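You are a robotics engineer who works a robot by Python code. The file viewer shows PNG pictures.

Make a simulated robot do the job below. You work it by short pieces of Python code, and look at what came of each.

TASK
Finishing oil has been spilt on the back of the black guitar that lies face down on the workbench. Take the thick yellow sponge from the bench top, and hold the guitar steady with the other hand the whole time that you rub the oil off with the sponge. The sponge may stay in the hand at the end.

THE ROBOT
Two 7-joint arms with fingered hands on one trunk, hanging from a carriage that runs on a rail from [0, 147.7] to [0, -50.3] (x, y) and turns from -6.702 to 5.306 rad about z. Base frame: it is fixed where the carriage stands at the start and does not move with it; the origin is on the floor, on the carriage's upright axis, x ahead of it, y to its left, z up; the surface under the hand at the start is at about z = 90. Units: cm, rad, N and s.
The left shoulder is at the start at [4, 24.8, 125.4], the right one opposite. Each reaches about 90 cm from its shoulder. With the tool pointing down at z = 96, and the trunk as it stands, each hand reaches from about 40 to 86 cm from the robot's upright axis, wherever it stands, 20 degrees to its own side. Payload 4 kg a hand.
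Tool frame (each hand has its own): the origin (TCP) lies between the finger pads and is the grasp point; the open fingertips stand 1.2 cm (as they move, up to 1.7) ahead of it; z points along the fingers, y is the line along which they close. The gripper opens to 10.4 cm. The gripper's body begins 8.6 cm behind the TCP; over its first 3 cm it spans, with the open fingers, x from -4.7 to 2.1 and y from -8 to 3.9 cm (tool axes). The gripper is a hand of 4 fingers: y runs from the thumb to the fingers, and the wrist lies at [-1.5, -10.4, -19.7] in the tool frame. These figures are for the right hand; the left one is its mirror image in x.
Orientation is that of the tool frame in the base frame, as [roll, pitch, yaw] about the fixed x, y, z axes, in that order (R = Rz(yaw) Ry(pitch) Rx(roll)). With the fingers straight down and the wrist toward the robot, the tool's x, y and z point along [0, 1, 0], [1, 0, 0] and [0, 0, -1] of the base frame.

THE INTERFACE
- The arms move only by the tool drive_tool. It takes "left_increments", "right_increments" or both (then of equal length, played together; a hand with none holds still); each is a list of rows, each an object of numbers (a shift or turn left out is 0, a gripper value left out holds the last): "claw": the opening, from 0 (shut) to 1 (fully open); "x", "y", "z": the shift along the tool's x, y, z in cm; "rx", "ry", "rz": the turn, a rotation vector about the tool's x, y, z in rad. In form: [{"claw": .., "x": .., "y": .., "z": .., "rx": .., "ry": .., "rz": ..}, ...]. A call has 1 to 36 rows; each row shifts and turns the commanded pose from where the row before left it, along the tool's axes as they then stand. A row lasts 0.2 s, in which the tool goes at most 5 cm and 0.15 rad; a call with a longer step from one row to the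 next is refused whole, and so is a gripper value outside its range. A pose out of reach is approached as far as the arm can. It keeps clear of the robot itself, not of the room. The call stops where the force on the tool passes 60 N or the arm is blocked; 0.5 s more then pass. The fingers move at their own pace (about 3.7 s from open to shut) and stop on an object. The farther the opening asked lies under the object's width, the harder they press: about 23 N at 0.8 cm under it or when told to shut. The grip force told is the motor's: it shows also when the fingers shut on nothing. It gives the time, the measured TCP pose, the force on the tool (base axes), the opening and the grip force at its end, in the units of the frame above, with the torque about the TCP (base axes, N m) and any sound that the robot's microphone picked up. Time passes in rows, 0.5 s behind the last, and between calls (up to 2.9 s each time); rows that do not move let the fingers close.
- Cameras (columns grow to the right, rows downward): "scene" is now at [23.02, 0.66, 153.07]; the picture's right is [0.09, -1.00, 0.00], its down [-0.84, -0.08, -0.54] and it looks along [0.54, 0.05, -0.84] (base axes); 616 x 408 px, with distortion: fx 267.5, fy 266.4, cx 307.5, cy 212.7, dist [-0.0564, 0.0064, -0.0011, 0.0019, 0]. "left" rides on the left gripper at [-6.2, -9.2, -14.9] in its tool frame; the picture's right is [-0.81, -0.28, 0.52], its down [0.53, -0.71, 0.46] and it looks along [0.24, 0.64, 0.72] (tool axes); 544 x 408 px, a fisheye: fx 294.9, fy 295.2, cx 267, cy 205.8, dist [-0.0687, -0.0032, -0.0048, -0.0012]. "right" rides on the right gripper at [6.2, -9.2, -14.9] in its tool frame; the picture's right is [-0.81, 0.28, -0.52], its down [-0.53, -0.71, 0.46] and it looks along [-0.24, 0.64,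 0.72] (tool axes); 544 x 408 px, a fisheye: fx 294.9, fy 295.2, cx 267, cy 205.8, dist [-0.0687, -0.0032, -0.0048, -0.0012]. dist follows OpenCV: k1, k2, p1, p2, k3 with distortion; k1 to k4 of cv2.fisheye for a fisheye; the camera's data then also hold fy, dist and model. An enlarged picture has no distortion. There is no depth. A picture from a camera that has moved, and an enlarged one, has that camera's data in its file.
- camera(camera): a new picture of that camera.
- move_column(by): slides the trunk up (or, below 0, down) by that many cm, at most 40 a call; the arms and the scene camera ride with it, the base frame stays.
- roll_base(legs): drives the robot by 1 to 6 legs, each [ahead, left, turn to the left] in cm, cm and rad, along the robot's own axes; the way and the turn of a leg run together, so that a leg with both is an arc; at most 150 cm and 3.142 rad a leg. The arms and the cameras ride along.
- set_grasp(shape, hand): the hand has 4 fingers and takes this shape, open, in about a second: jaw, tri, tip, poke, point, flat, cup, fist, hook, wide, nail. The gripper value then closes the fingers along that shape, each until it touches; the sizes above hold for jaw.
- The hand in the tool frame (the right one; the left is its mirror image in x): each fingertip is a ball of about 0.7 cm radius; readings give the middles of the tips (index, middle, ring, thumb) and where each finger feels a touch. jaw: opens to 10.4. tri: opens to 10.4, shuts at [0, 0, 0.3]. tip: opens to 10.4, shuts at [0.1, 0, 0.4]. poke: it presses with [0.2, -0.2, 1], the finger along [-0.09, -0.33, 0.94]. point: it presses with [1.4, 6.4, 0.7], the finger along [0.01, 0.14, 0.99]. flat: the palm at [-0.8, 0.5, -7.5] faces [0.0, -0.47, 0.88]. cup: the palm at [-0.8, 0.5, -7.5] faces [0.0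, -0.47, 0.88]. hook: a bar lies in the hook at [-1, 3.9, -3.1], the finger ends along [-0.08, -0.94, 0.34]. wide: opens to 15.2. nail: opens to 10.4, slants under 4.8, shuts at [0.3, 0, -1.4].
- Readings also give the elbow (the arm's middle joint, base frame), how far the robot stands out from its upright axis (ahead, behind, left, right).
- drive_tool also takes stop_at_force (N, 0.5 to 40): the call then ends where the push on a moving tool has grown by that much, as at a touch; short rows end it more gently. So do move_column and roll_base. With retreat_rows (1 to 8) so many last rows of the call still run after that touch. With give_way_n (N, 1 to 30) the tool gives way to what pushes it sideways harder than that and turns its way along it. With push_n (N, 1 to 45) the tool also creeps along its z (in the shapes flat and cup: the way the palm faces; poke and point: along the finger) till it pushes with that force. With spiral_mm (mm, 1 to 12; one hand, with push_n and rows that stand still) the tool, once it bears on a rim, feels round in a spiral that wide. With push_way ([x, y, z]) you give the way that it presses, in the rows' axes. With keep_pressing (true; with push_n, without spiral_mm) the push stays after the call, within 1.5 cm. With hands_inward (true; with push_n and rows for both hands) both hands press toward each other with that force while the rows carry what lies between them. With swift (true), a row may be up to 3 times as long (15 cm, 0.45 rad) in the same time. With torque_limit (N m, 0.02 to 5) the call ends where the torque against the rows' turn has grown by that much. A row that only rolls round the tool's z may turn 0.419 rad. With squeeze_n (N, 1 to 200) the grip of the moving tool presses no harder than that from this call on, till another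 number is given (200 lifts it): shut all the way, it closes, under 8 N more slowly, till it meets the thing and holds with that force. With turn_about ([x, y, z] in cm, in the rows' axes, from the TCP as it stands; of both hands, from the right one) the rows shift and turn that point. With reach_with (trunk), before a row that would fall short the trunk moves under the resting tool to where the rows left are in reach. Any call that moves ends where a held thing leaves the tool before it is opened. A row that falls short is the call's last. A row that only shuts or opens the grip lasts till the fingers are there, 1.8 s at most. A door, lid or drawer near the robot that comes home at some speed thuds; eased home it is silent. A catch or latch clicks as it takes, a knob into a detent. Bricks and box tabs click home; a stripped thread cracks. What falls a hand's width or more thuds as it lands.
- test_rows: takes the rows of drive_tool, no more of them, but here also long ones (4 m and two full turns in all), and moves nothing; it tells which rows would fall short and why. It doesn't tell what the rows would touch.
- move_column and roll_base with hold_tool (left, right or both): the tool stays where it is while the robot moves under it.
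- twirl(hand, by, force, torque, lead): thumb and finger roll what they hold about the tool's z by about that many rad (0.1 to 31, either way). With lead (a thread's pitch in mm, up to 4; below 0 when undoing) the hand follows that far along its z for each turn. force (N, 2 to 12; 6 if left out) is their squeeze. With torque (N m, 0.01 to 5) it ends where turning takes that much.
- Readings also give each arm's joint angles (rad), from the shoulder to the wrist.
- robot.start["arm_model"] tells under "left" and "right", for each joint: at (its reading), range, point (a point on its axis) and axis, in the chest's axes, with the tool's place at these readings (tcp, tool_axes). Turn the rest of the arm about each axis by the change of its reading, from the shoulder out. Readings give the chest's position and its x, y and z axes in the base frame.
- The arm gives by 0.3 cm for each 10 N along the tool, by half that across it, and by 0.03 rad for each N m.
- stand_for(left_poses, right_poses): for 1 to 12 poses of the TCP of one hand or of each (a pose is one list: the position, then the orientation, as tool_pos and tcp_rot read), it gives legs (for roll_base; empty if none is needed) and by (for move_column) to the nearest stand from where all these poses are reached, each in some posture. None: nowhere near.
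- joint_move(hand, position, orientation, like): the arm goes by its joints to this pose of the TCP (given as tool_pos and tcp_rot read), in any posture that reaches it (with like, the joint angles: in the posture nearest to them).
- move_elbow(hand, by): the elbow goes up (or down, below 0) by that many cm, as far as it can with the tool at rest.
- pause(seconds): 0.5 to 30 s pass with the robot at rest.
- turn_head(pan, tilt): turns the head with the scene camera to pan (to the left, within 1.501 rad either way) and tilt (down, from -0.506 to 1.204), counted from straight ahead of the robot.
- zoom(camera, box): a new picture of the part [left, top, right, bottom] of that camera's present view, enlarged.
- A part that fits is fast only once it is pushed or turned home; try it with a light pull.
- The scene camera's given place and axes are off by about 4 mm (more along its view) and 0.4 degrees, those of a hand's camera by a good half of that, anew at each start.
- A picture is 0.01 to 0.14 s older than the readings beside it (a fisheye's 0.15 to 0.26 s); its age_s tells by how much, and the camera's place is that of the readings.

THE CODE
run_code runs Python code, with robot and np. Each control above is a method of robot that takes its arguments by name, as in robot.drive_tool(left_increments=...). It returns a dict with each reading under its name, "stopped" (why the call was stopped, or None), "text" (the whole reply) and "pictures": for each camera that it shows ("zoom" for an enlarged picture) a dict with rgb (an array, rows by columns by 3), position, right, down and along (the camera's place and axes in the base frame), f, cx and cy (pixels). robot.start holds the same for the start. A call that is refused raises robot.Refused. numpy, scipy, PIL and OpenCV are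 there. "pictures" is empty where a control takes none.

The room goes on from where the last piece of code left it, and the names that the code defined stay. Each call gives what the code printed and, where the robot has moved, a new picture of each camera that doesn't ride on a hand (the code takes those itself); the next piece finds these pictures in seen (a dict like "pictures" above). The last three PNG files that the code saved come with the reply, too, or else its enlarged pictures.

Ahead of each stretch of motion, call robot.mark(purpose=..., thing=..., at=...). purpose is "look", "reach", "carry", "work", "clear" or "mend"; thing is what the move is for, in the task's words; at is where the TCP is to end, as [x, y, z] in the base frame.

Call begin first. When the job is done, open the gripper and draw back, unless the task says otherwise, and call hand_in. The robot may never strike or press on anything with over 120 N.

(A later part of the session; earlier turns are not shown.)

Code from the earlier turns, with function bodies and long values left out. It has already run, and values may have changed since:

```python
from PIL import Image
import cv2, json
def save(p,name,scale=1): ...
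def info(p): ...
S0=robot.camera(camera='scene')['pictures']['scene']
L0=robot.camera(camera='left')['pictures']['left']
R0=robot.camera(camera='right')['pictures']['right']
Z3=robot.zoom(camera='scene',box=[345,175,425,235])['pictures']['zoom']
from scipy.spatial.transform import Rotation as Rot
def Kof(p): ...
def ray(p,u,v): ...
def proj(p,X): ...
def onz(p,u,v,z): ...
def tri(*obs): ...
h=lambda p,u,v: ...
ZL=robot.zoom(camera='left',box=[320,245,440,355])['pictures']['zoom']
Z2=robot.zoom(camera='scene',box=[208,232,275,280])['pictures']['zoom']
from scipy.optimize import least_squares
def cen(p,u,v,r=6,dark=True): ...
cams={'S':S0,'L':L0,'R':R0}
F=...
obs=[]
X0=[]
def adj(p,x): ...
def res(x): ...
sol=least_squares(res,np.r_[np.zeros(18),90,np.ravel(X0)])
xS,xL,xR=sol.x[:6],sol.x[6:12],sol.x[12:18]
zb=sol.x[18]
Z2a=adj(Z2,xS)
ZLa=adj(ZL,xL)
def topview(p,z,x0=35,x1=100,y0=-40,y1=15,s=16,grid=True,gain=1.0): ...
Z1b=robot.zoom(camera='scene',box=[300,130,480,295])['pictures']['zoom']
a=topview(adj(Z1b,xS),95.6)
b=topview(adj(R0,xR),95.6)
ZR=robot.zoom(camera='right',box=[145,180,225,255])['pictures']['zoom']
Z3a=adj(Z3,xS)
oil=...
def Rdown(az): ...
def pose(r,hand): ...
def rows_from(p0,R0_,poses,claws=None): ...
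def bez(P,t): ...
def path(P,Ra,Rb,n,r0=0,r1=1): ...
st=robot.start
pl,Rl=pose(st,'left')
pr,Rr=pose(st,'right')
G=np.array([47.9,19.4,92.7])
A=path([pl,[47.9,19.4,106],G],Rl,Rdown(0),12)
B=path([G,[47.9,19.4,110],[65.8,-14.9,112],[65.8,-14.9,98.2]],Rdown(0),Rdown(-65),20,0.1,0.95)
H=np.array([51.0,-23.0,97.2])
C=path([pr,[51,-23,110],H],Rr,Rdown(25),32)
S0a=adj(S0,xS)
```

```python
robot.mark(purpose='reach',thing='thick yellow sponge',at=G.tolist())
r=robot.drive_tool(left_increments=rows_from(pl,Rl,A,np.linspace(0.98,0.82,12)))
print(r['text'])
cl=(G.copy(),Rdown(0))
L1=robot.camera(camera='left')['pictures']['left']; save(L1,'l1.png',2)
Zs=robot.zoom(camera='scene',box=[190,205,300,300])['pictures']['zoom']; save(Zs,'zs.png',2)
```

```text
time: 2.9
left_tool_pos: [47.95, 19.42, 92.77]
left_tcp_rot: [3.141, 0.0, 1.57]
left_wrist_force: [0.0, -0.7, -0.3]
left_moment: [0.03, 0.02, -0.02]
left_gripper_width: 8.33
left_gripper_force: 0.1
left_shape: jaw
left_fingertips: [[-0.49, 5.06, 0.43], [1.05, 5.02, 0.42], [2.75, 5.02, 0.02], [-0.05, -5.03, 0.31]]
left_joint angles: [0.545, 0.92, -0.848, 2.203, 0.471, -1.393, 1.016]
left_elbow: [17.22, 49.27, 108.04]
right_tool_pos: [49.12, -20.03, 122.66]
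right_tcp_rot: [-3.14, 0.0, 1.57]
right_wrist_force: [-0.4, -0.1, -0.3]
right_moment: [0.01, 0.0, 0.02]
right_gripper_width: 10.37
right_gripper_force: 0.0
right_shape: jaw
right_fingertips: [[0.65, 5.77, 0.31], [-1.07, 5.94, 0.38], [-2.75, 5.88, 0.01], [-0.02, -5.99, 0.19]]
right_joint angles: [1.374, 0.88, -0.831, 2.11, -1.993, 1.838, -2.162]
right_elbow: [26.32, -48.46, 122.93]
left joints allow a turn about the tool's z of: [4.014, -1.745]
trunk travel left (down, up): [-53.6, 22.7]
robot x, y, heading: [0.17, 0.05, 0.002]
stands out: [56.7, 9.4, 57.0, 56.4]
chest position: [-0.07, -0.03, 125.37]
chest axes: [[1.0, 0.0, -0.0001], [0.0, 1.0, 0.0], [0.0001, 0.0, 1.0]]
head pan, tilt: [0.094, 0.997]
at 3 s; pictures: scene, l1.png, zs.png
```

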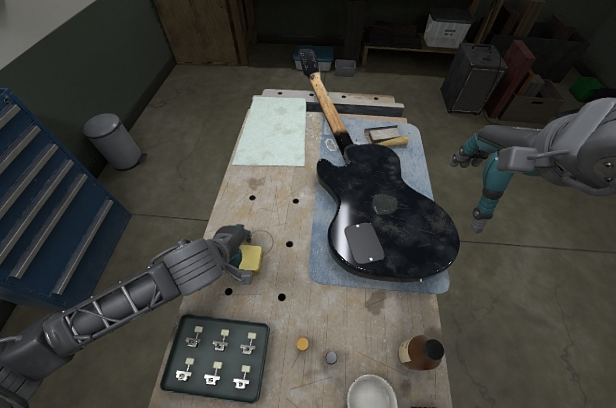

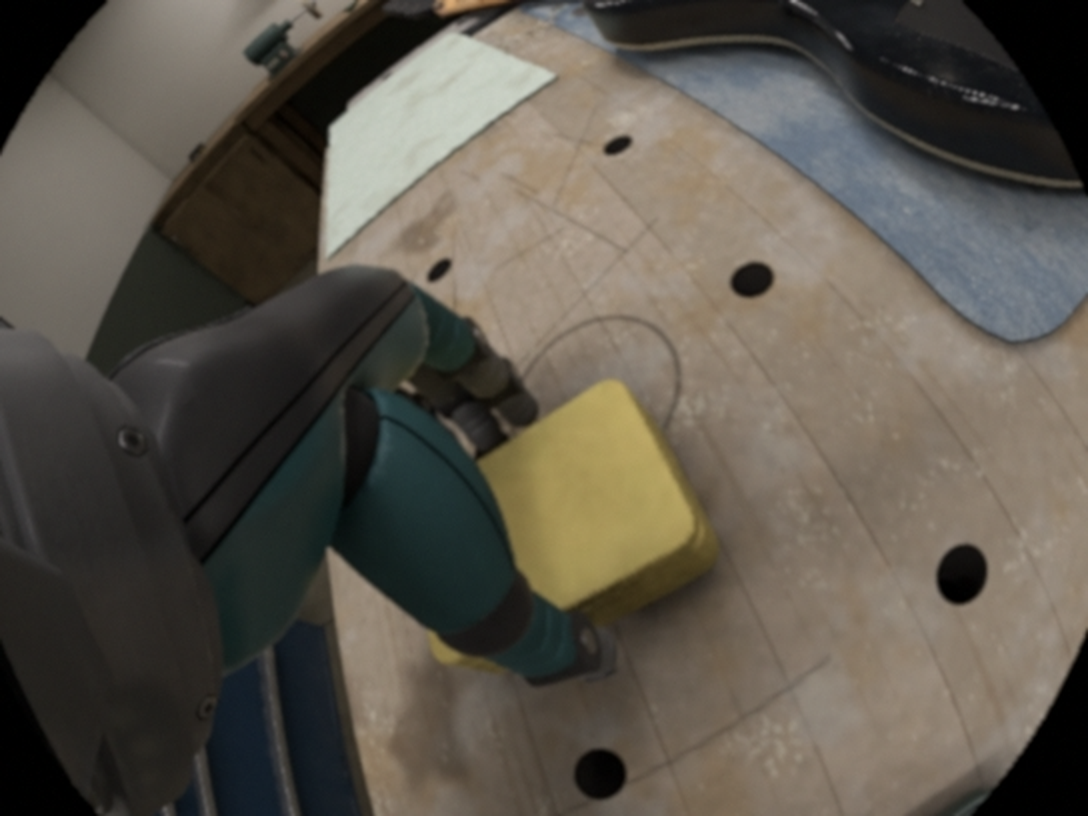

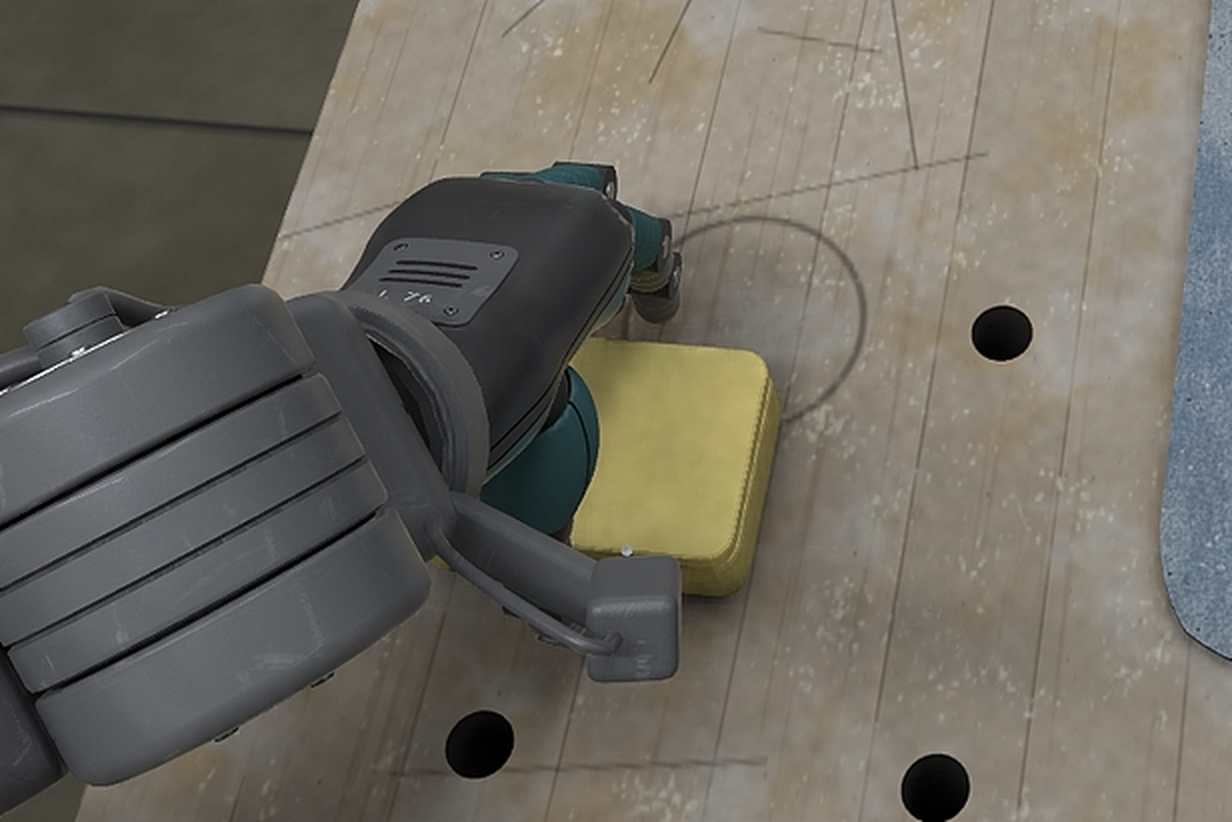

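```python
L1a=adj(L1,xL);L0a=adj(L0,xL)
for (a,b) in [((752,279),(851,458)),((962,574),(942,615)),((600,773),(782,717))]:
    u=cen(L1,a[0]/2,a[1]/2,18);v=cen(L0,b[0]/2,b[1]/2,8)
    print(tri((L1a,*u),(L0a,*v)))
print(tri(h(L1a,615,380),h(Z2a,952,251),h(ZLa,540,204)))
print(tri(h(L1a,694,533),h(Z2a,880,638),h(ZLa,730,500)))
print(onz(*h(L1a,700,572),zb),onz(*h(L1a,620,620),zb))
```

```text
(array([54.11,  8.87, 89.7 ]), [0.02, 0.02])
(array([40.01,  8.84, 89.57]), [0.01, 0.01])
(array([40.03, 21.75, 89.66]), [0.0, 0.0])
(array([50.88, 15.32, 93.09]), [0.06, 0.1, 0.07])
(array([45.05, 15.39, 92.64]), [0.01, 0.13, 0.13])
[44.85018858 16.09050009 90.09522562] [44.69433424 19.11363298 90.09522562]
at 3 s; pictures: none, as the robot has not moved
```

```python
G=np.array([47.9,19.4,91.95])
robot.mark(purpose='reach',thing='thick yellow sponge',at=G.tolist())
r=robot.drive_tool(left_increments=[dict(z=0.45,claw=0.78),dict(z=0.3,claw=0.73),dict(claw=0.45),dict(),dict()],squeeze_n=18)
print(r['text'])
L2=robot.camera(camera='left')['pictures']['left']; save(L2,'l2.png',2)
```

```text
time: 5.2
left_tool_pos: [48.08, 19.43, 92.11]
left_tcp_rot: [3.141, 0.0, 1.57]
left_wrist_force: [-0.1, 1.3, -0.3]
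left_mean force: [0.14, -0.31, 0.12]
left_moment: [0.02, -0.01, 0.0]
left_gripper_width: 3.71
left_gripper_force: 2.3
left_shape: jaw
left_fingertips: [[-0.51, 2.57, 0.35], [1.08, 2.51, 0.4], [2.82, 2.38, 0.08], [-0.1, -2.79, 0.24]]
left_joint angles: [0.534, 0.915, -0.855, 2.194, 0.456, -1.381, 1.018]
left_elbow: [16.69, 49.13, 107.41]
right_tool_pos: [49.12, -20.03, 122.67]
right_tcp_rot: [-3.14, 0.0, 1.57]
right_wrist_force: [-0.2, 0.6, 0.1]
right_mean force: [-0.03, -0.13, 0.17]
right_moment: [-0.02, -0.01, -0.01]
right_gripper_width: 10.37
right_gripper_force: 0.1
right_shape: jaw
right_fingertips: [[0.65, 5.77, 0.31], [-1.07, 5.94, 0.38], [-2.75, 5.88, 0.01], [-0.02, -5.99, 0.19]]
right_joint angles: [1.374, 0.88, -0.831, 2.11, -1.993, 1.838, -2.162]
right_elbow: [26.32, -48.46, 122.93]
left joints allow a turn about the tool's z of: [4.014, -0.873]
trunk travel left (down, up): [-53.6, 22.7]
robot x, y, heading: [0.17, 0.05, 0.002]
stands out: [56.7, 9.4, 56.9, 56.4]
chest position: [-0.07, -0.03, 125.37]
chest axes: [[1.0, 0.0, 0.0], [0.0, 1.0, 0.0], [0.0, 0.0, 1.0]]
head pan, tilt: [0.094, 0.997]
at 5 s; pictures: scene, l2.png
```

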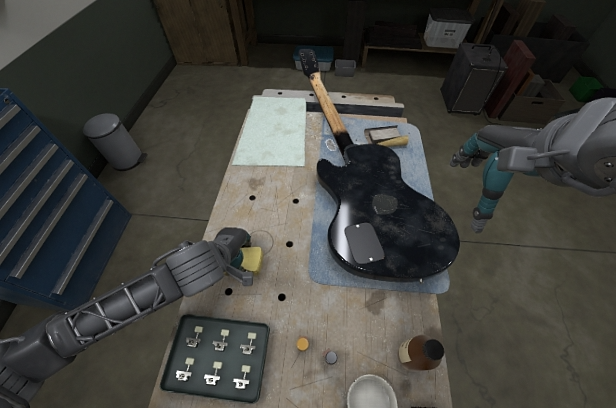

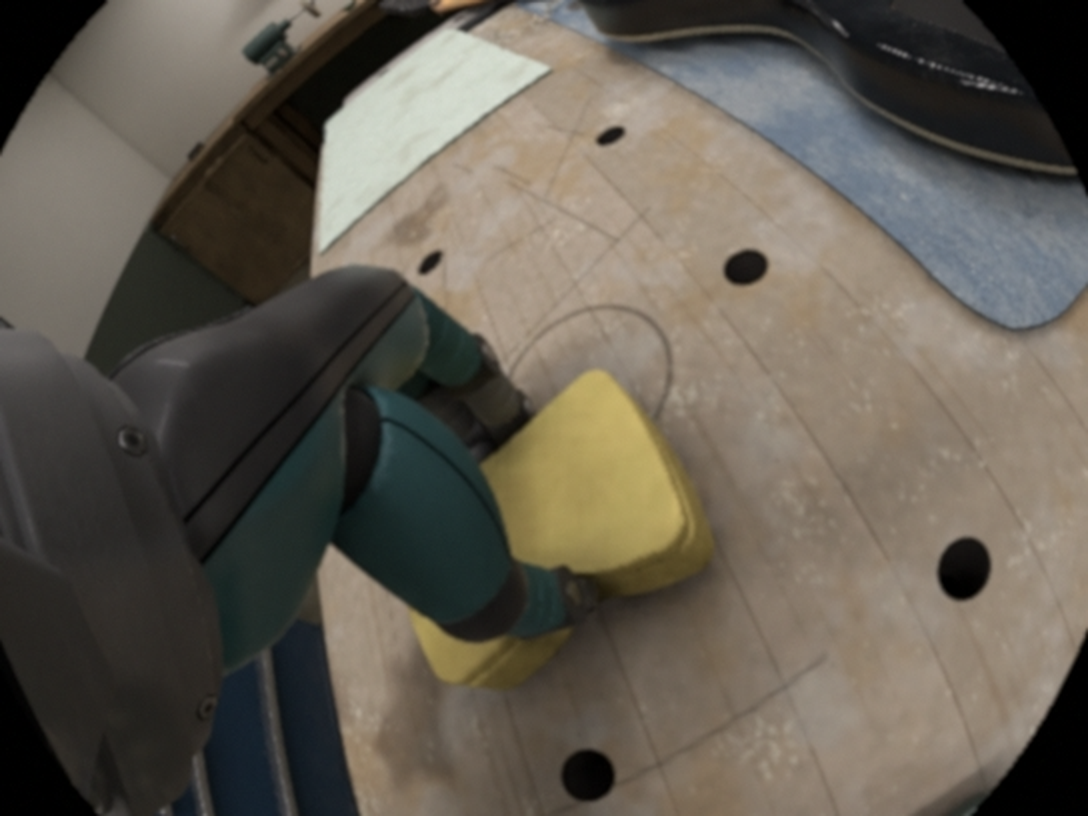

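```python
def brief(r,keys=('tool_pos','tcp_rot','wrist_force','mean force','moment','gripper_width','gripper_force','fingertips')):
    skip=('chest','head','stands','robot x','trunk','joints allow')
    print('\n'.join(l for l in r['text'].split('\n') if not any(s in l for s in skip)))
r=robot.drive_tool(left_increments=[dict(claw=0.27),dict(),dict()],squeeze_n=12)
brief(r)
L3=robot.camera(camera='left')['pictures']['left']; save(L3,'l3.png',2)
ZL3=robot.zoom(camera='left',box=[190,165,380,355])['pictures']['zoom']; save(ZL3,'zl3.png',2)
Zs=robot.zoom(camera='scene',box=[205,220,285,290])['pictures']['zoom']; save(Zs,'zs.png',2)
```

```text
time: 6.7
left_tool_pos: [48.07, 19.42, 92.1]
left_tcp_rot: [3.141, 0.0, 1.57]
left_wrist_force: [-0.1, -0.3, -0.4]
left_mean force: [0.19, 0.15, 0.02]
left_moment: [0.0, -0.01, 0.02]
left_gripper_width: 2.94
left_gripper_force: 8.1
left_shape: jaw
left_fingertips: [[-0.64, 2.1, 0.41], [1.1, 2.25, 0.43], [2.8, 2.18, 0.05], [-0.2, -2.19, 0.32]]
left_joint angles: [0.534, 0.915, -0.855, 2.192, 0.456, -1.381, 1.018]
left_elbow: [16.69, 49.13, 107.41]
right_tool_pos: [49.12, -20.03, 122.67]
right_tcp_rot: [-3.14, 0.0, 1.57]
right_wrist_force: [0.9, 0.0, -1.0]
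right_mean force: [-0.03, -0.29, 0.1]
right_moment: [-0.02, 0.0, -0.01]
right_gripper_width: 10.37
right_gripper_force: 0.1
right_shape: jaw
right_fingertips: [[0.65, 5.77, 0.31], [-1.07, 5.94, 0.38], [-2.75, 5.88, 0.01], [-0.02, -5.99, 0.19]]
right_joint angles: [1.374, 0.88, -0.831, 2.11, -1.993, 1.838, -2.162]
right_elbow: [26.32, -48.46, 122.93]
at 7 s; pictures: scene, l3.png, zl3.png, zs.png
```

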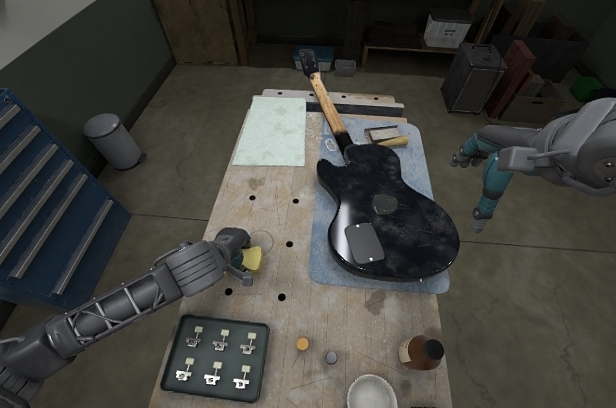

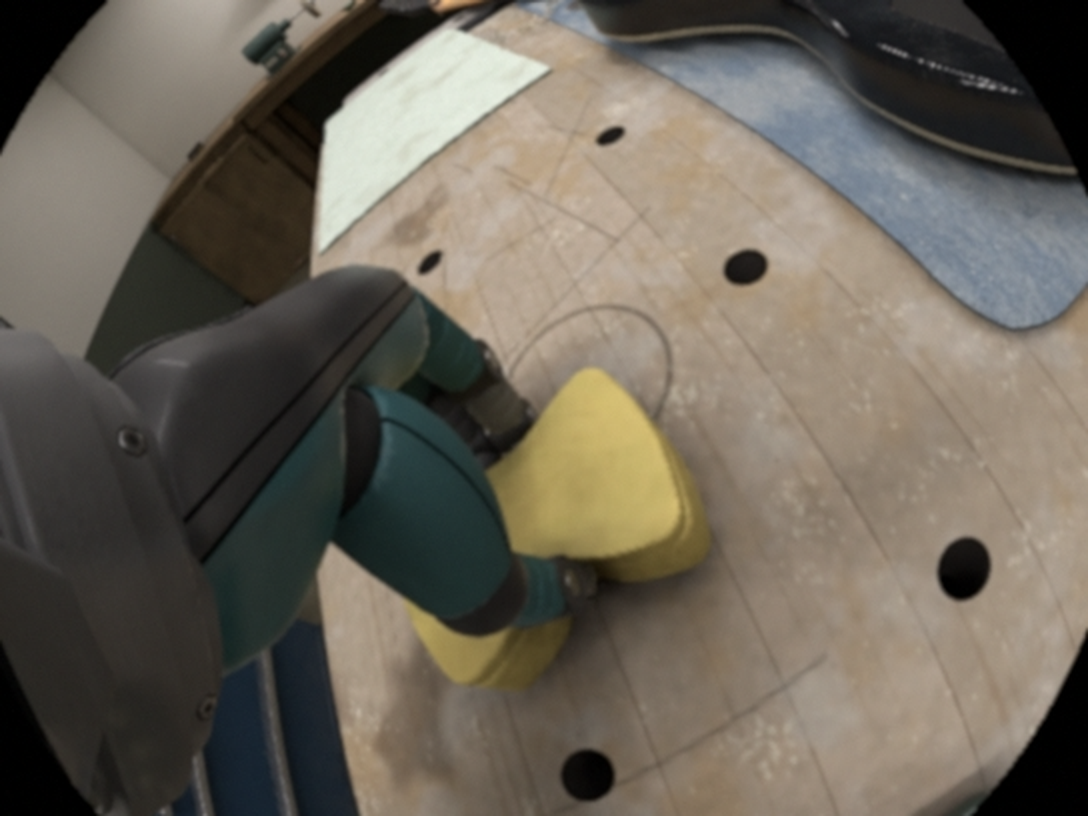

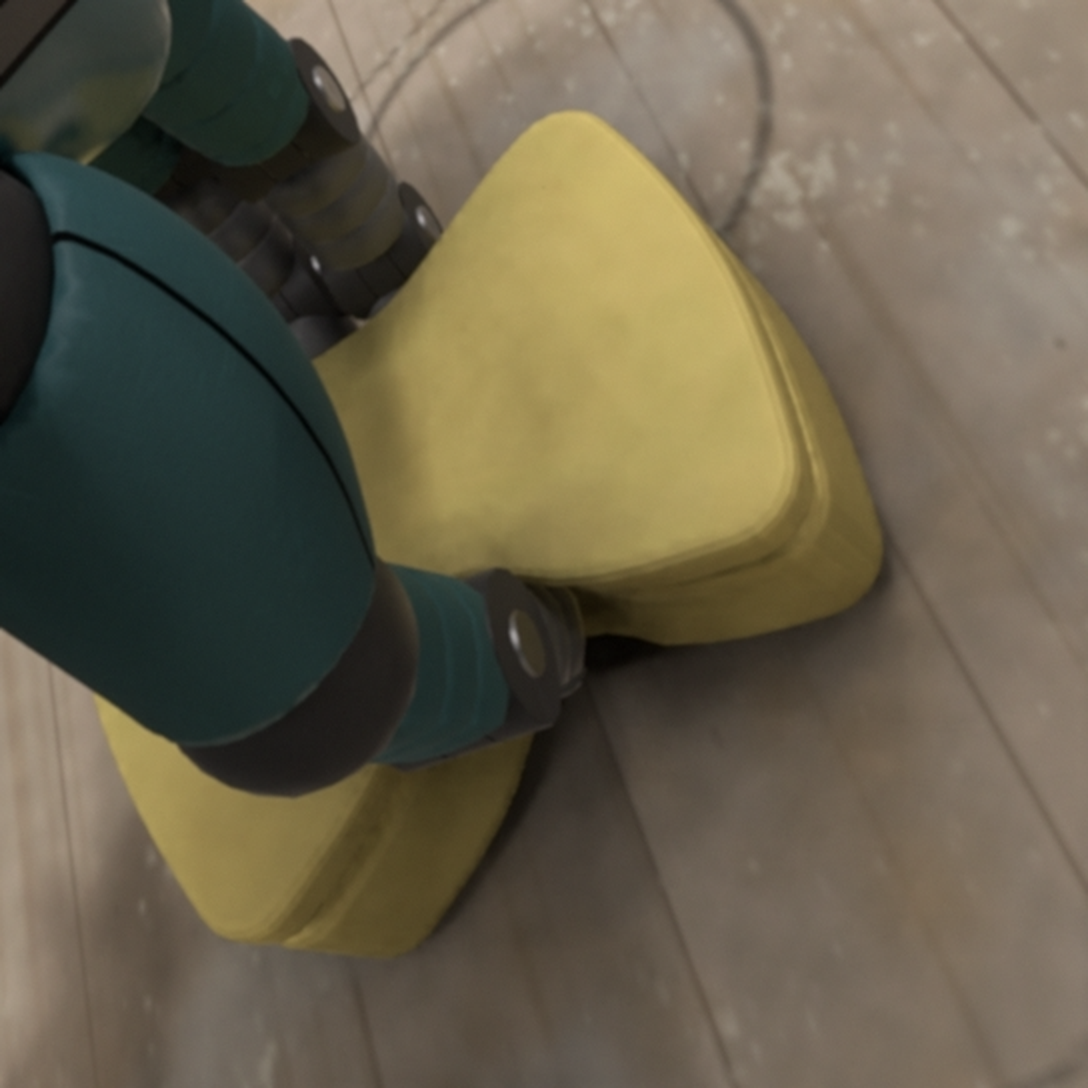

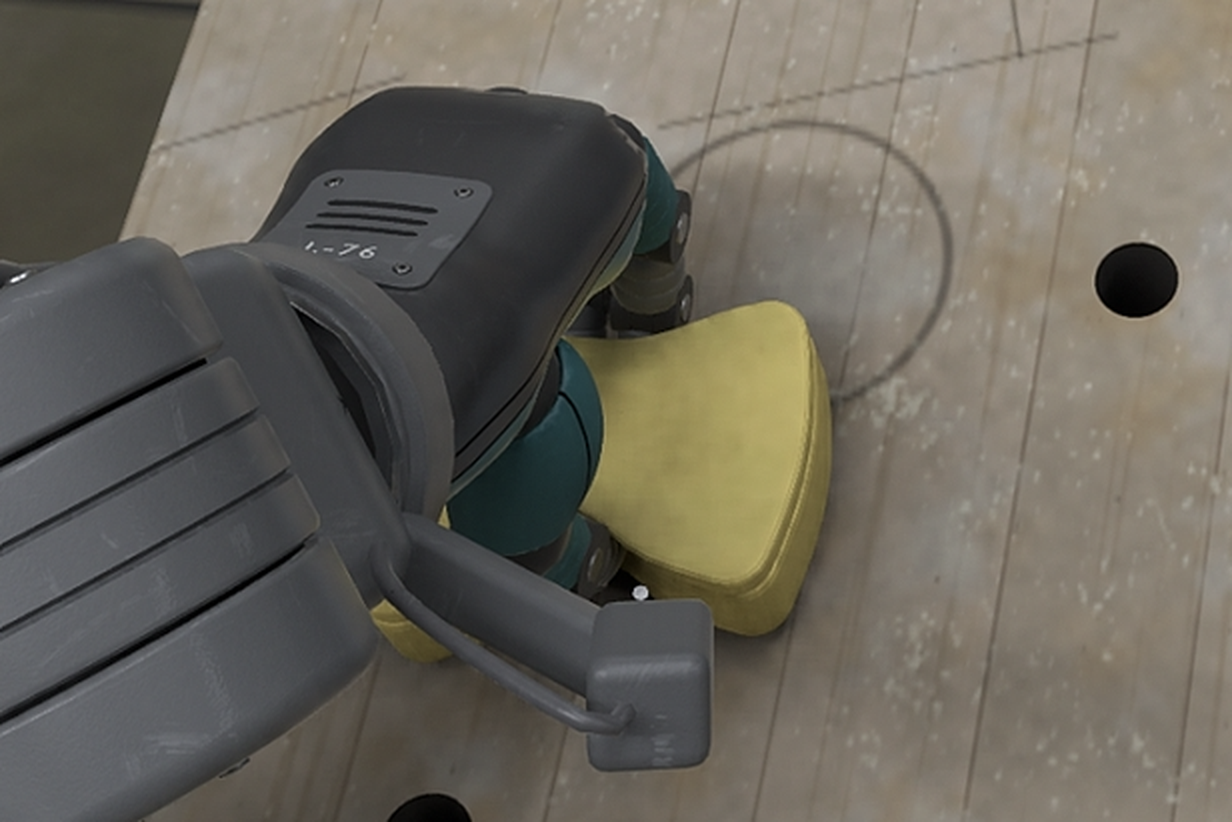

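```python
pl,Rl=pose(r,'left');pr,Rr=pose(r,'right')
AZL=-65;AZR=25
HOV=np.array([65.3,-15.0,101.5]); H=np.array([52.0,-22.5,97.8])
B=path([pl,[48,19.4,106],[63,-8,108],HOV],Rl,Rdown(AZL),20,0.1,0.97)
C=path([pr,[52,-22.5,110],H],Rr,Rdown(AZR),20,0,0.9)
rl=rows_from(pl,Rl,B);rr=rows_from(pr,Rr,C,np.clip(np.linspace(0.95,0.25,20),0.42,1))
print(max(np.linalg.norm([q['x'],q['y'],q['z']]) for q in rl),max(abs(q['rz']) for q in rl))
t=robot.test_rows(left_increments=rl,right_increments=rr)['text'];print(t)
if t.startswith('every row'):
    robot.mark(purpose='carry',thing='thick yellow sponge to the oil on the guitar, other hand to the guitar',at=HOV.tolist())
    r=robot.drive_tool(left_increments=rl,right_increments=rr); brief(r)
    L4=robot.camera(camera='left')['pictures']['left']; save(L4,'l4.png',2)
    R4=robot.camera(camera='right')['pictures']['right']; save(R4,'r4.png',2)
    Zs=robot.zoom(camera='scene',box=[290,130,490,300])['pictures']['zoom']; save(Zs,'zs.png',2)
```

```text
3.9743688134974056 0.09740420346163825
every row is in reach
left fingertips at the last pose, as now bent (base frame): [[65.6, -17.2, 101.0], [67.2, -16.6, 101.0], [68.7, -15.8, 101.3], [64.2, -13.1, 101.1]]
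right fingertips at the last pose, as now bent (base frame): [[57.0, -19.5, 97.5], [57.8, -21.0, 97.4], [58.5, -22.6, 97.8], [46.7, -25.0, 97.6]]
time: 11.2
left_tool_pos: [65.35, -15.13, 101.51]
left_tcp_rot: [-3.14, 0.0, 0.439]
left_wrist_force: [0.0, -0.2, 0.4]
left_moment: [0.0, 0.0, 0.0]
left_gripper_width: 2.97
left_gripper_force: 4.6
left_shape: jaw
left_fingertips: [[-0.63, 2.17, 0.35], [1.1, 2.25, 0.43], [2.81, 1.82, 0.05], [-0.19, -2.56, 0.25]]
left_joint angles: [1.33, -0.145, -1.136, 0.698, 1.306, -1.077, -0.421]
left_elbow: [34.79, 17.48, 119.18]
right_tool_pos: [51.89, -22.41, 97.66]
right_tcp_rot: [-3.14, 0.001, 2.009]
right_wrist_force: [0.0, 0.0, -0.3]
right_moment: [-0.01, -0.03, 0.06]
right_gripper_width: 4.32
right_gripper_force: 0.1
right_shape: jaw
right_fingertips: [[0.55, 2.89, 0.38], [-1.09, 2.87, 0.42], [-2.64, 2.98, 0.03], [0.06, -2.9, 0.28]]
right_joint angles: [0.895, 1.117, -1.03, 2.061, -2.14, 1.047, -2.653]
right_elbow: [18.01, -52.77, 116.17]
at 11 s; pictures: scene, l4.png, r4.png, zs.png
```

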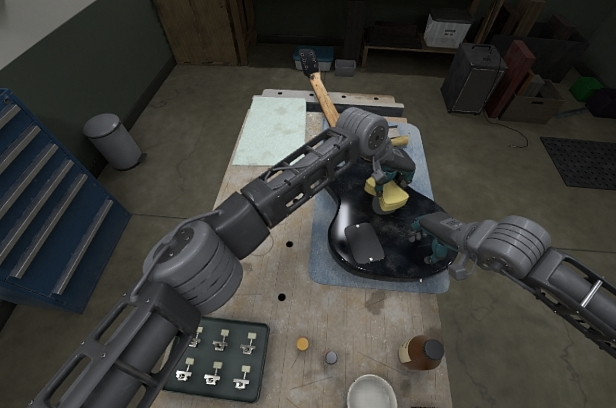

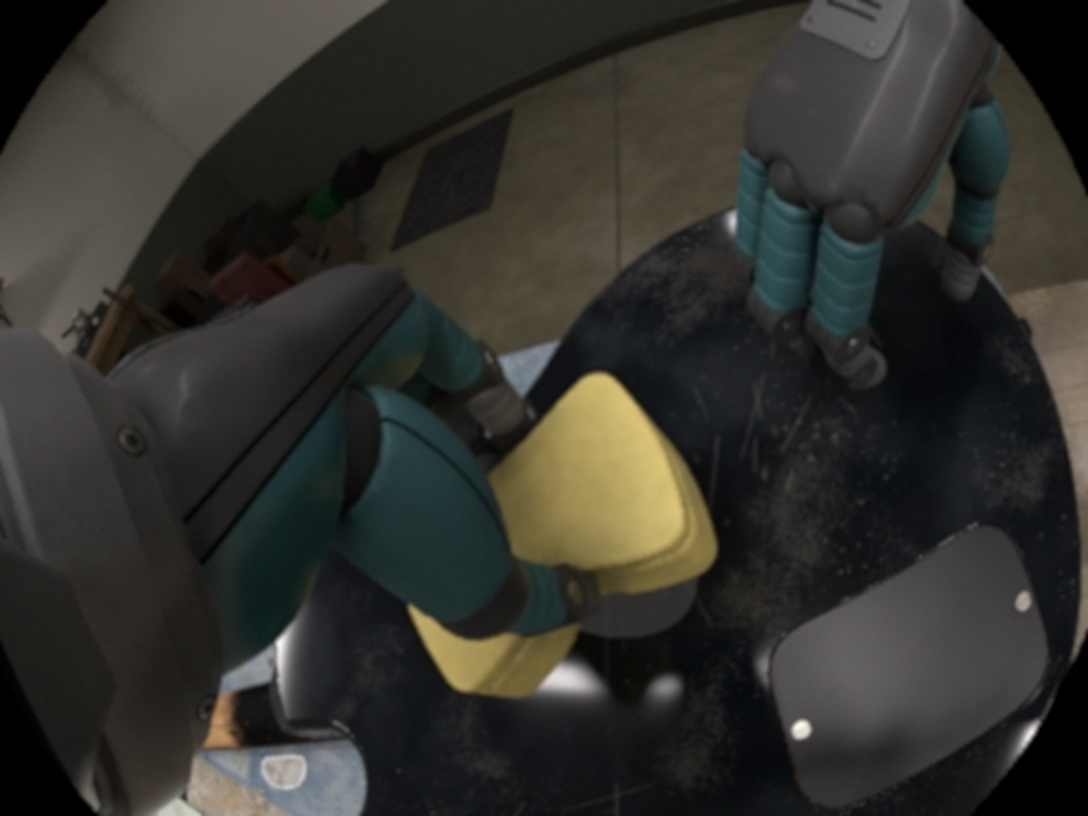

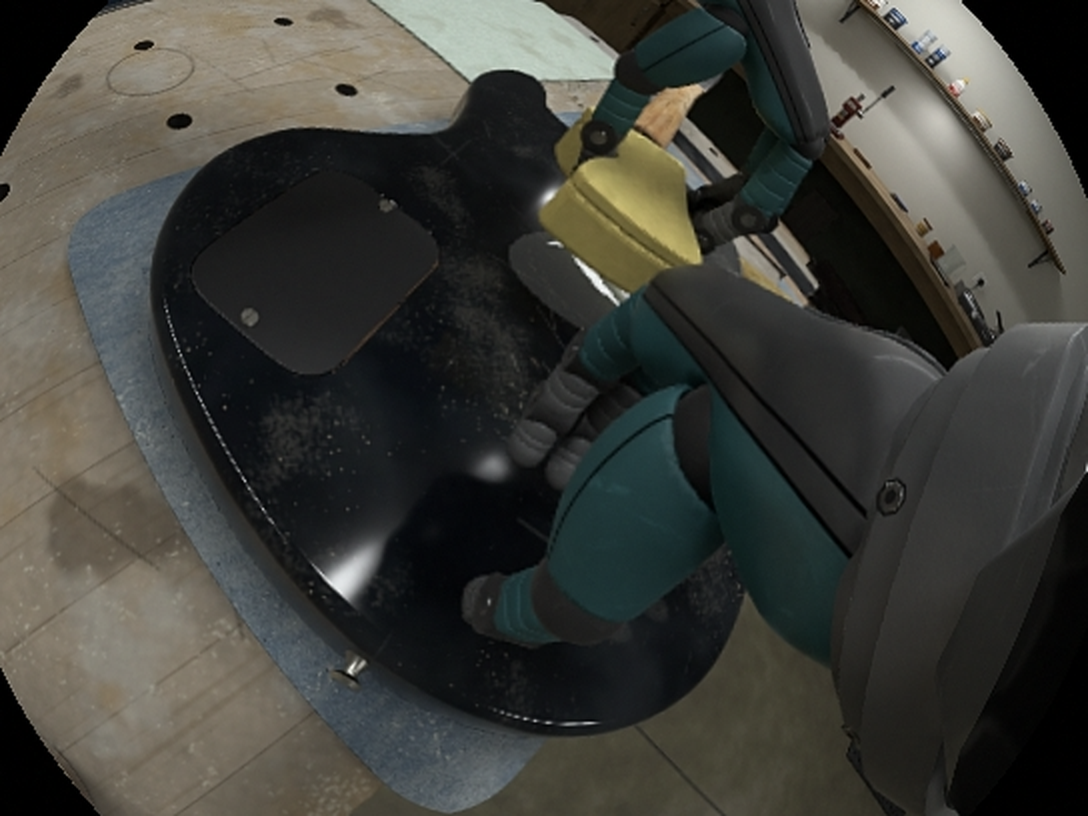

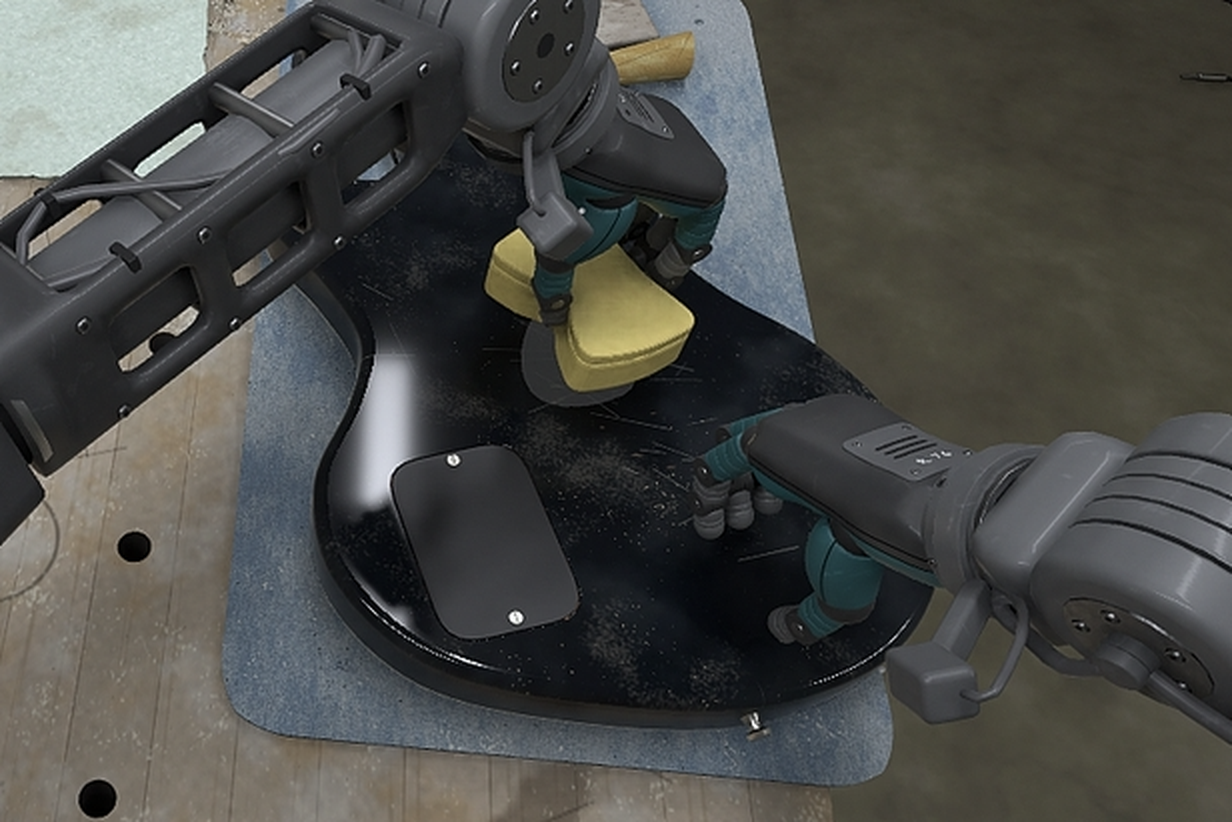

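```python
print(robot.test_rows(left_increments=[dict(z=4.5),dict(y=5.5),dict(x=2.5),dict(y=-11),dict(x=-5),dict(y=11)])['text'])
robot.mark(purpose='work',thing='hold the guitar steady',at=[51.9,-22.4,96.6])
r=robot.drive_tool(right_increments=[dict(z=0.3),dict(z=0.2)]+[dict()]*7,push_n=12,keep_pressing=True); brief(r)
R5=robot.camera(camera='right')['pictures']['right']; save(R5,'r5.png',2)
Zs5=robot.zoom(camera='scene',box=[290,130,490,300])['pictures']['zoom']; save(Zs5,'zs.png',2)
```

```text
left hand would fall short: row 2, 3, 4, 6 (row 2: joint 2 at its end (1 is at the shoulder); short by 3.0 cm and 0.0 rad; no clear posture reaches the last pose from here; it does with the tool turned by [-0.175, -0.489, 0.0] rad about the base axes; with reach_with the robot looks for a place from which the rows are in reach)
left fingertips at the last pose, as now bent (base frame): [[65.7, -23.3, 96.5], [67.3, -22.6, 96.5], [68.7, -21.6, 96.8], [64.1, -18.8, 96.6]]
time: 13.5
left_tool_pos: [65.39, -15.16, 101.52]
left_tcp_rot: [-3.14, 0.002, 0.439]
left_wrist_force: [-0.2, 0.2, 0.0]
left_mean force: [0.11, -0.07, -0.05]
left_moment: [-0.01, -0.01, 0.02]
left_gripper_width: 3.12
left_gripper_force: 8.0
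left_shape: jaw
left_fingertips: [[-0.63, 2.17, 0.35], [1.1, 2.25, 0.43], [2.81, 1.82, 0.05], [-0.23, -2.68, 0.42]]
left_joint angles: [1.33, -0.147, -1.134, 0.696, 1.306, -1.077, -0.422]
left_elbow: [34.89, 17.23, 119.33]
right_tool_pos: [52.1, -22.33, 96.86]
right_tcp_rot: [3.136, -0.002, 2.008]
right_wrist_force: [-2.3, -0.2, 12.4]
right_mean force: [-2.08, -0.13, 12.3]
right_still pressing with: 12
right_moment: [0.07, 0.07, -0.04]
right_gripper_width: 4.26
right_gripper_force: 0.1
right_shape: jaw
right_fingertips: [[0.55, 2.89, 0.38], [-1.09, 2.87, 0.42], [-2.64, 2.98, 0.03], [0.0, -2.92, 0.27]]
right_touch: [[1.02, 3.15, 1.26], -, -, [0.42, -3.4, 1.16]]
right_joint angles: [0.878, 1.114, -1.038, 2.051, -2.161, 1.018, -2.649]
right_elbow: [17.67, -52.63, 116.08]
at 14 s; pictures: scene, r5.png, zs.png
```

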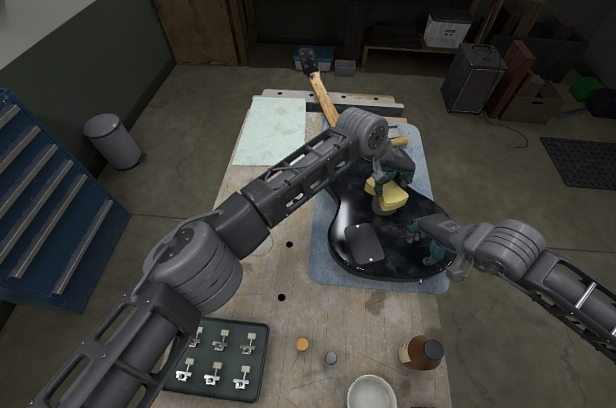

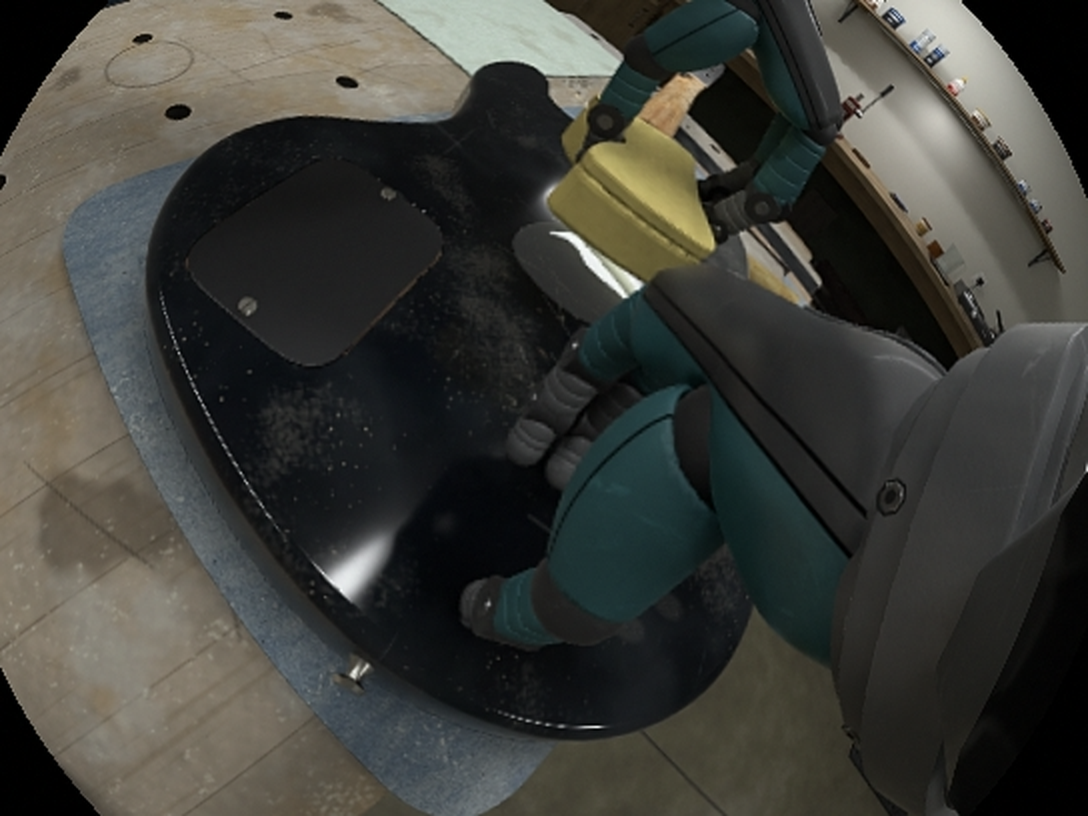

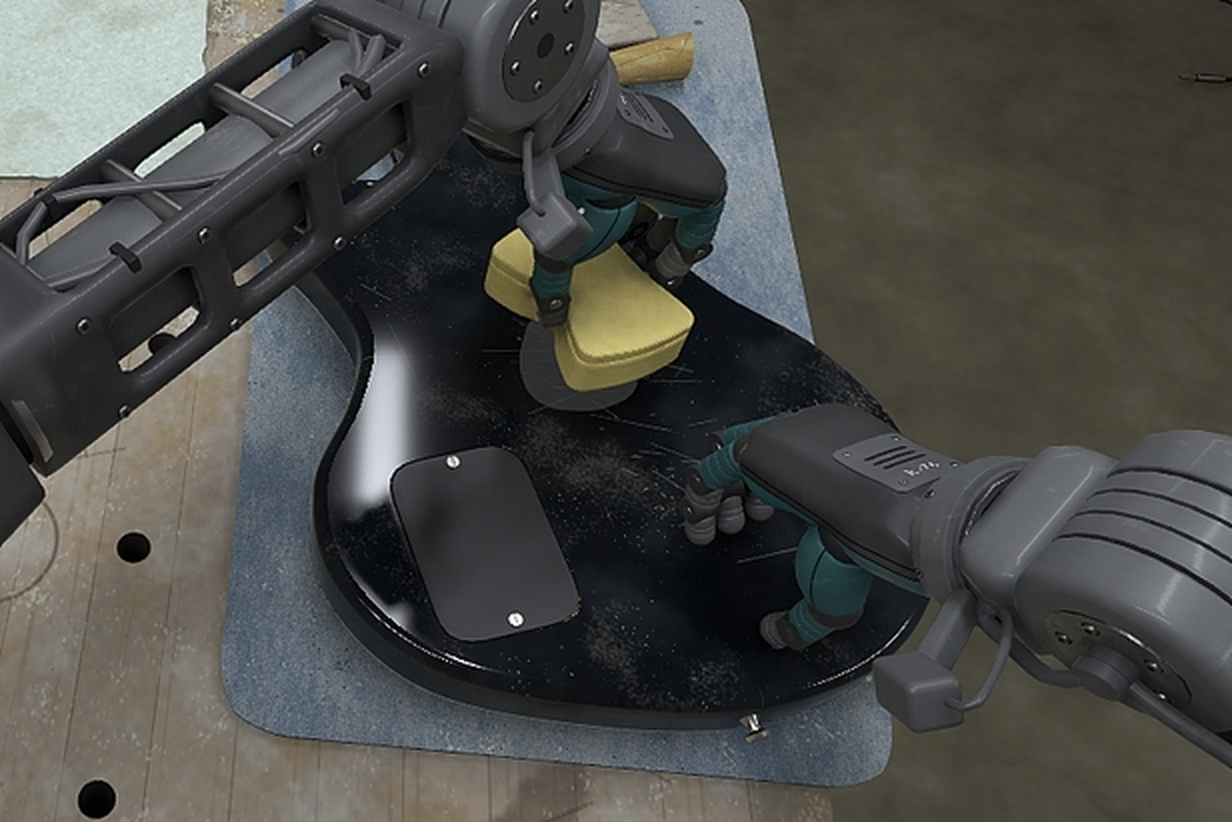

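```python
pl,Rl=pose(r,'left')
print(((oil-pl)@Rl)[:,:2].round(1).T)
for az in (-65,-80,-50):
  for dx in (-1.5,0,1.5):
    out=[]
    for dy in (2,3,4,5):
        Q=Rdown(az);c=np.array([65.2,-15.1,97.3])
        rows=rows_from(pl,Rl,[(c,Q),(c+Q@np.array([dx,dy,0]),Q)])
        t=robot.test_rows(left_increments=rows)['text'].split('\n')[0]
        out.append('ok' if t.startswith('every') else t[t.find('short by'):t.find('short by')+15])
    print(az,dx,out)
def P6(p,R): return list(map(float,p))+list(map(float,Rot.from_matrix(R).as_euler('xyz')))
Q=Rdown(-65)
print(robot.stand_for(left_poses=[P6(c+Q@np.array([dx,dy,0]),Q) for dx in(-2,2) for dy in(-6,6)],right_poses=[P6(*pose(r,'right'))])['text'])
```

```text
[[ 3.2  2.8  1.5  0.2 -0.9 -3.  -3.3 -3.  -2.2 -0.8  1.   2.6]
 [-0.8  0.8  2.9  3.8  3.5  1.8  0.2 -1.9 -3.3 -3.7 -3.1 -1.9]]
-65 -1.5 ['ok', 'ok', 'ok', 'short by 1.5 cm']
-65 0 ['ok', 'ok', 'short by 1.2 cm', 'short by 2.2 cm']
-65 1.5 ['ok', 'short by 1.1 cm', 'short by 2.0 cm', 'short by 3.0 cm']
-80 -1.5 ['ok', 'short by 2.3 cm', 'short by 4.3 cm', 'short by 5.2 cm']
-80 0 ['short by 2.1 cm', 'short by 3.1 cm', 'short by 4.1 cm', 'short by 5.2 cm']
-80 1.5 ['short by 2.6 cm', 'short by 3.5 cm', 'short by 4.5 cm', 'short by 5.4 cm']
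-50 -1.5 ['ok', 'ok', 'ok', 'short by 0.4 cm']
-50 0 ['ok', 'ok', 'ok', 'short by 1.0 cm']
-50 1.5 ['ok', 'ok', 'short by 0.5 cm', 'short by 1.3 cm']
legs: [[0.0, -15.02, 0.0], [0.0, 0.0, -0.262]]
by: 0.0
at 14 s; pictures: scene
```

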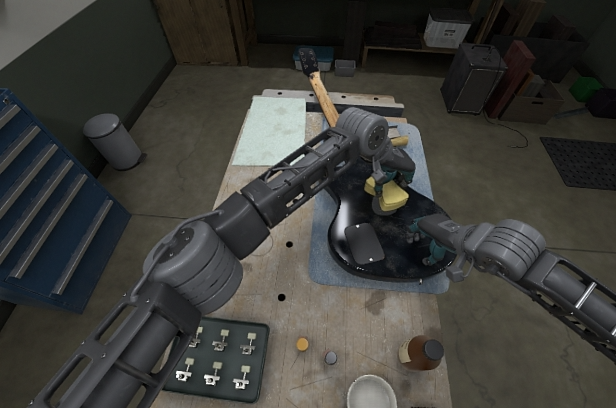

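```python
robot.mark(purpose='reach',thing='oil on the guitar (bring the sponge strokes into reach)',at=pl.tolist())
r=robot.roll_base(legs=[[0,-12,0]],hold_tool='both'); print(r['text'])
print(robot.test_rows(left_increments=[dict(z=4.5),dict(y=5.5),dict(x=2),dict(y=-11),dict(x=-4),dict(y=11)])['text'])
R6=robot.camera(camera='right')['pictures']['right']; save(R6,'r6.png',2)
```

```text
time: 17.3
left_tool_pos: [65.37, -15.15, 101.43]
left_tcp_rot: [-3.138, 0.0, 0.439]
left_wrist_force: [-0.5, 0.7, -0.9]
left_moment: [-0.02, 0.0, 0.0]
left_gripper_width: 2.93
left_gripper_force: 5.9
left_shape: jaw
left_fingertips: [[-0.63, 2.17, 0.35], [1.1, 2.25, 0.43], [2.8, 2.07, 0.17], [-0.18, -2.7, 0.37]]
left_joint angles: [1.244, 0.209, -1.103, 1.084, 1.344, -1.154, -0.408]
left_elbow: [34.97, 16.8, 116.24]
right_tool_pos: [52.19, -22.49, 96.7]
right_tcp_rot: [3.133, -0.004, 2.01]
right_wrist_force: [-0.5, 0.8, 12.7]
right_still pressing with: 12
right_moment: [0.06, 0.1, 0.05]
right_gripper_width: 4.56
right_gripper_force: 0.1
right_shape: jaw
right_fingertips: [[0.55, 2.8, 0.36], [-1.09, 2.87, 0.42], [-2.64, 2.98, 0.03], [0.03, -3.34, 0.29]]
right_touch: [[1.1, 3.02, 1.19], -, -, [0.3, -3.75, 1.16]]
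right_joint angles: [0.939, 0.794, -1.114, 2.025, -2.372, 1.213, -2.442]
right_elbow: [24.53, -57.99, 111.63]
trunk travel left (down, up): [-53.5, 22.8]
robot x, y, heading: [-0.06, -12.1, 0.002]
stands out: [71.2, 9.4, 37.2, 53.7]
chest position: [0.1, -12.06, 125.28]
chest axes: [[1.0, 0.0003, 0.0007], [-0.0003, 1.0, -0.0001], [-0.0007, 0.0001, 1.0]]
head pan, tilt: [0.094, 0.997]
every row is in reach
left fingertips at the last pose, as now bent (base frame): [[66.2, -23.1, 96.5], [67.7, -22.3, 96.5], [69.2, -21.5, 96.8], [64.6, -18.5, 96.5]]
at 17 s; pictures: scene, r6.png
```

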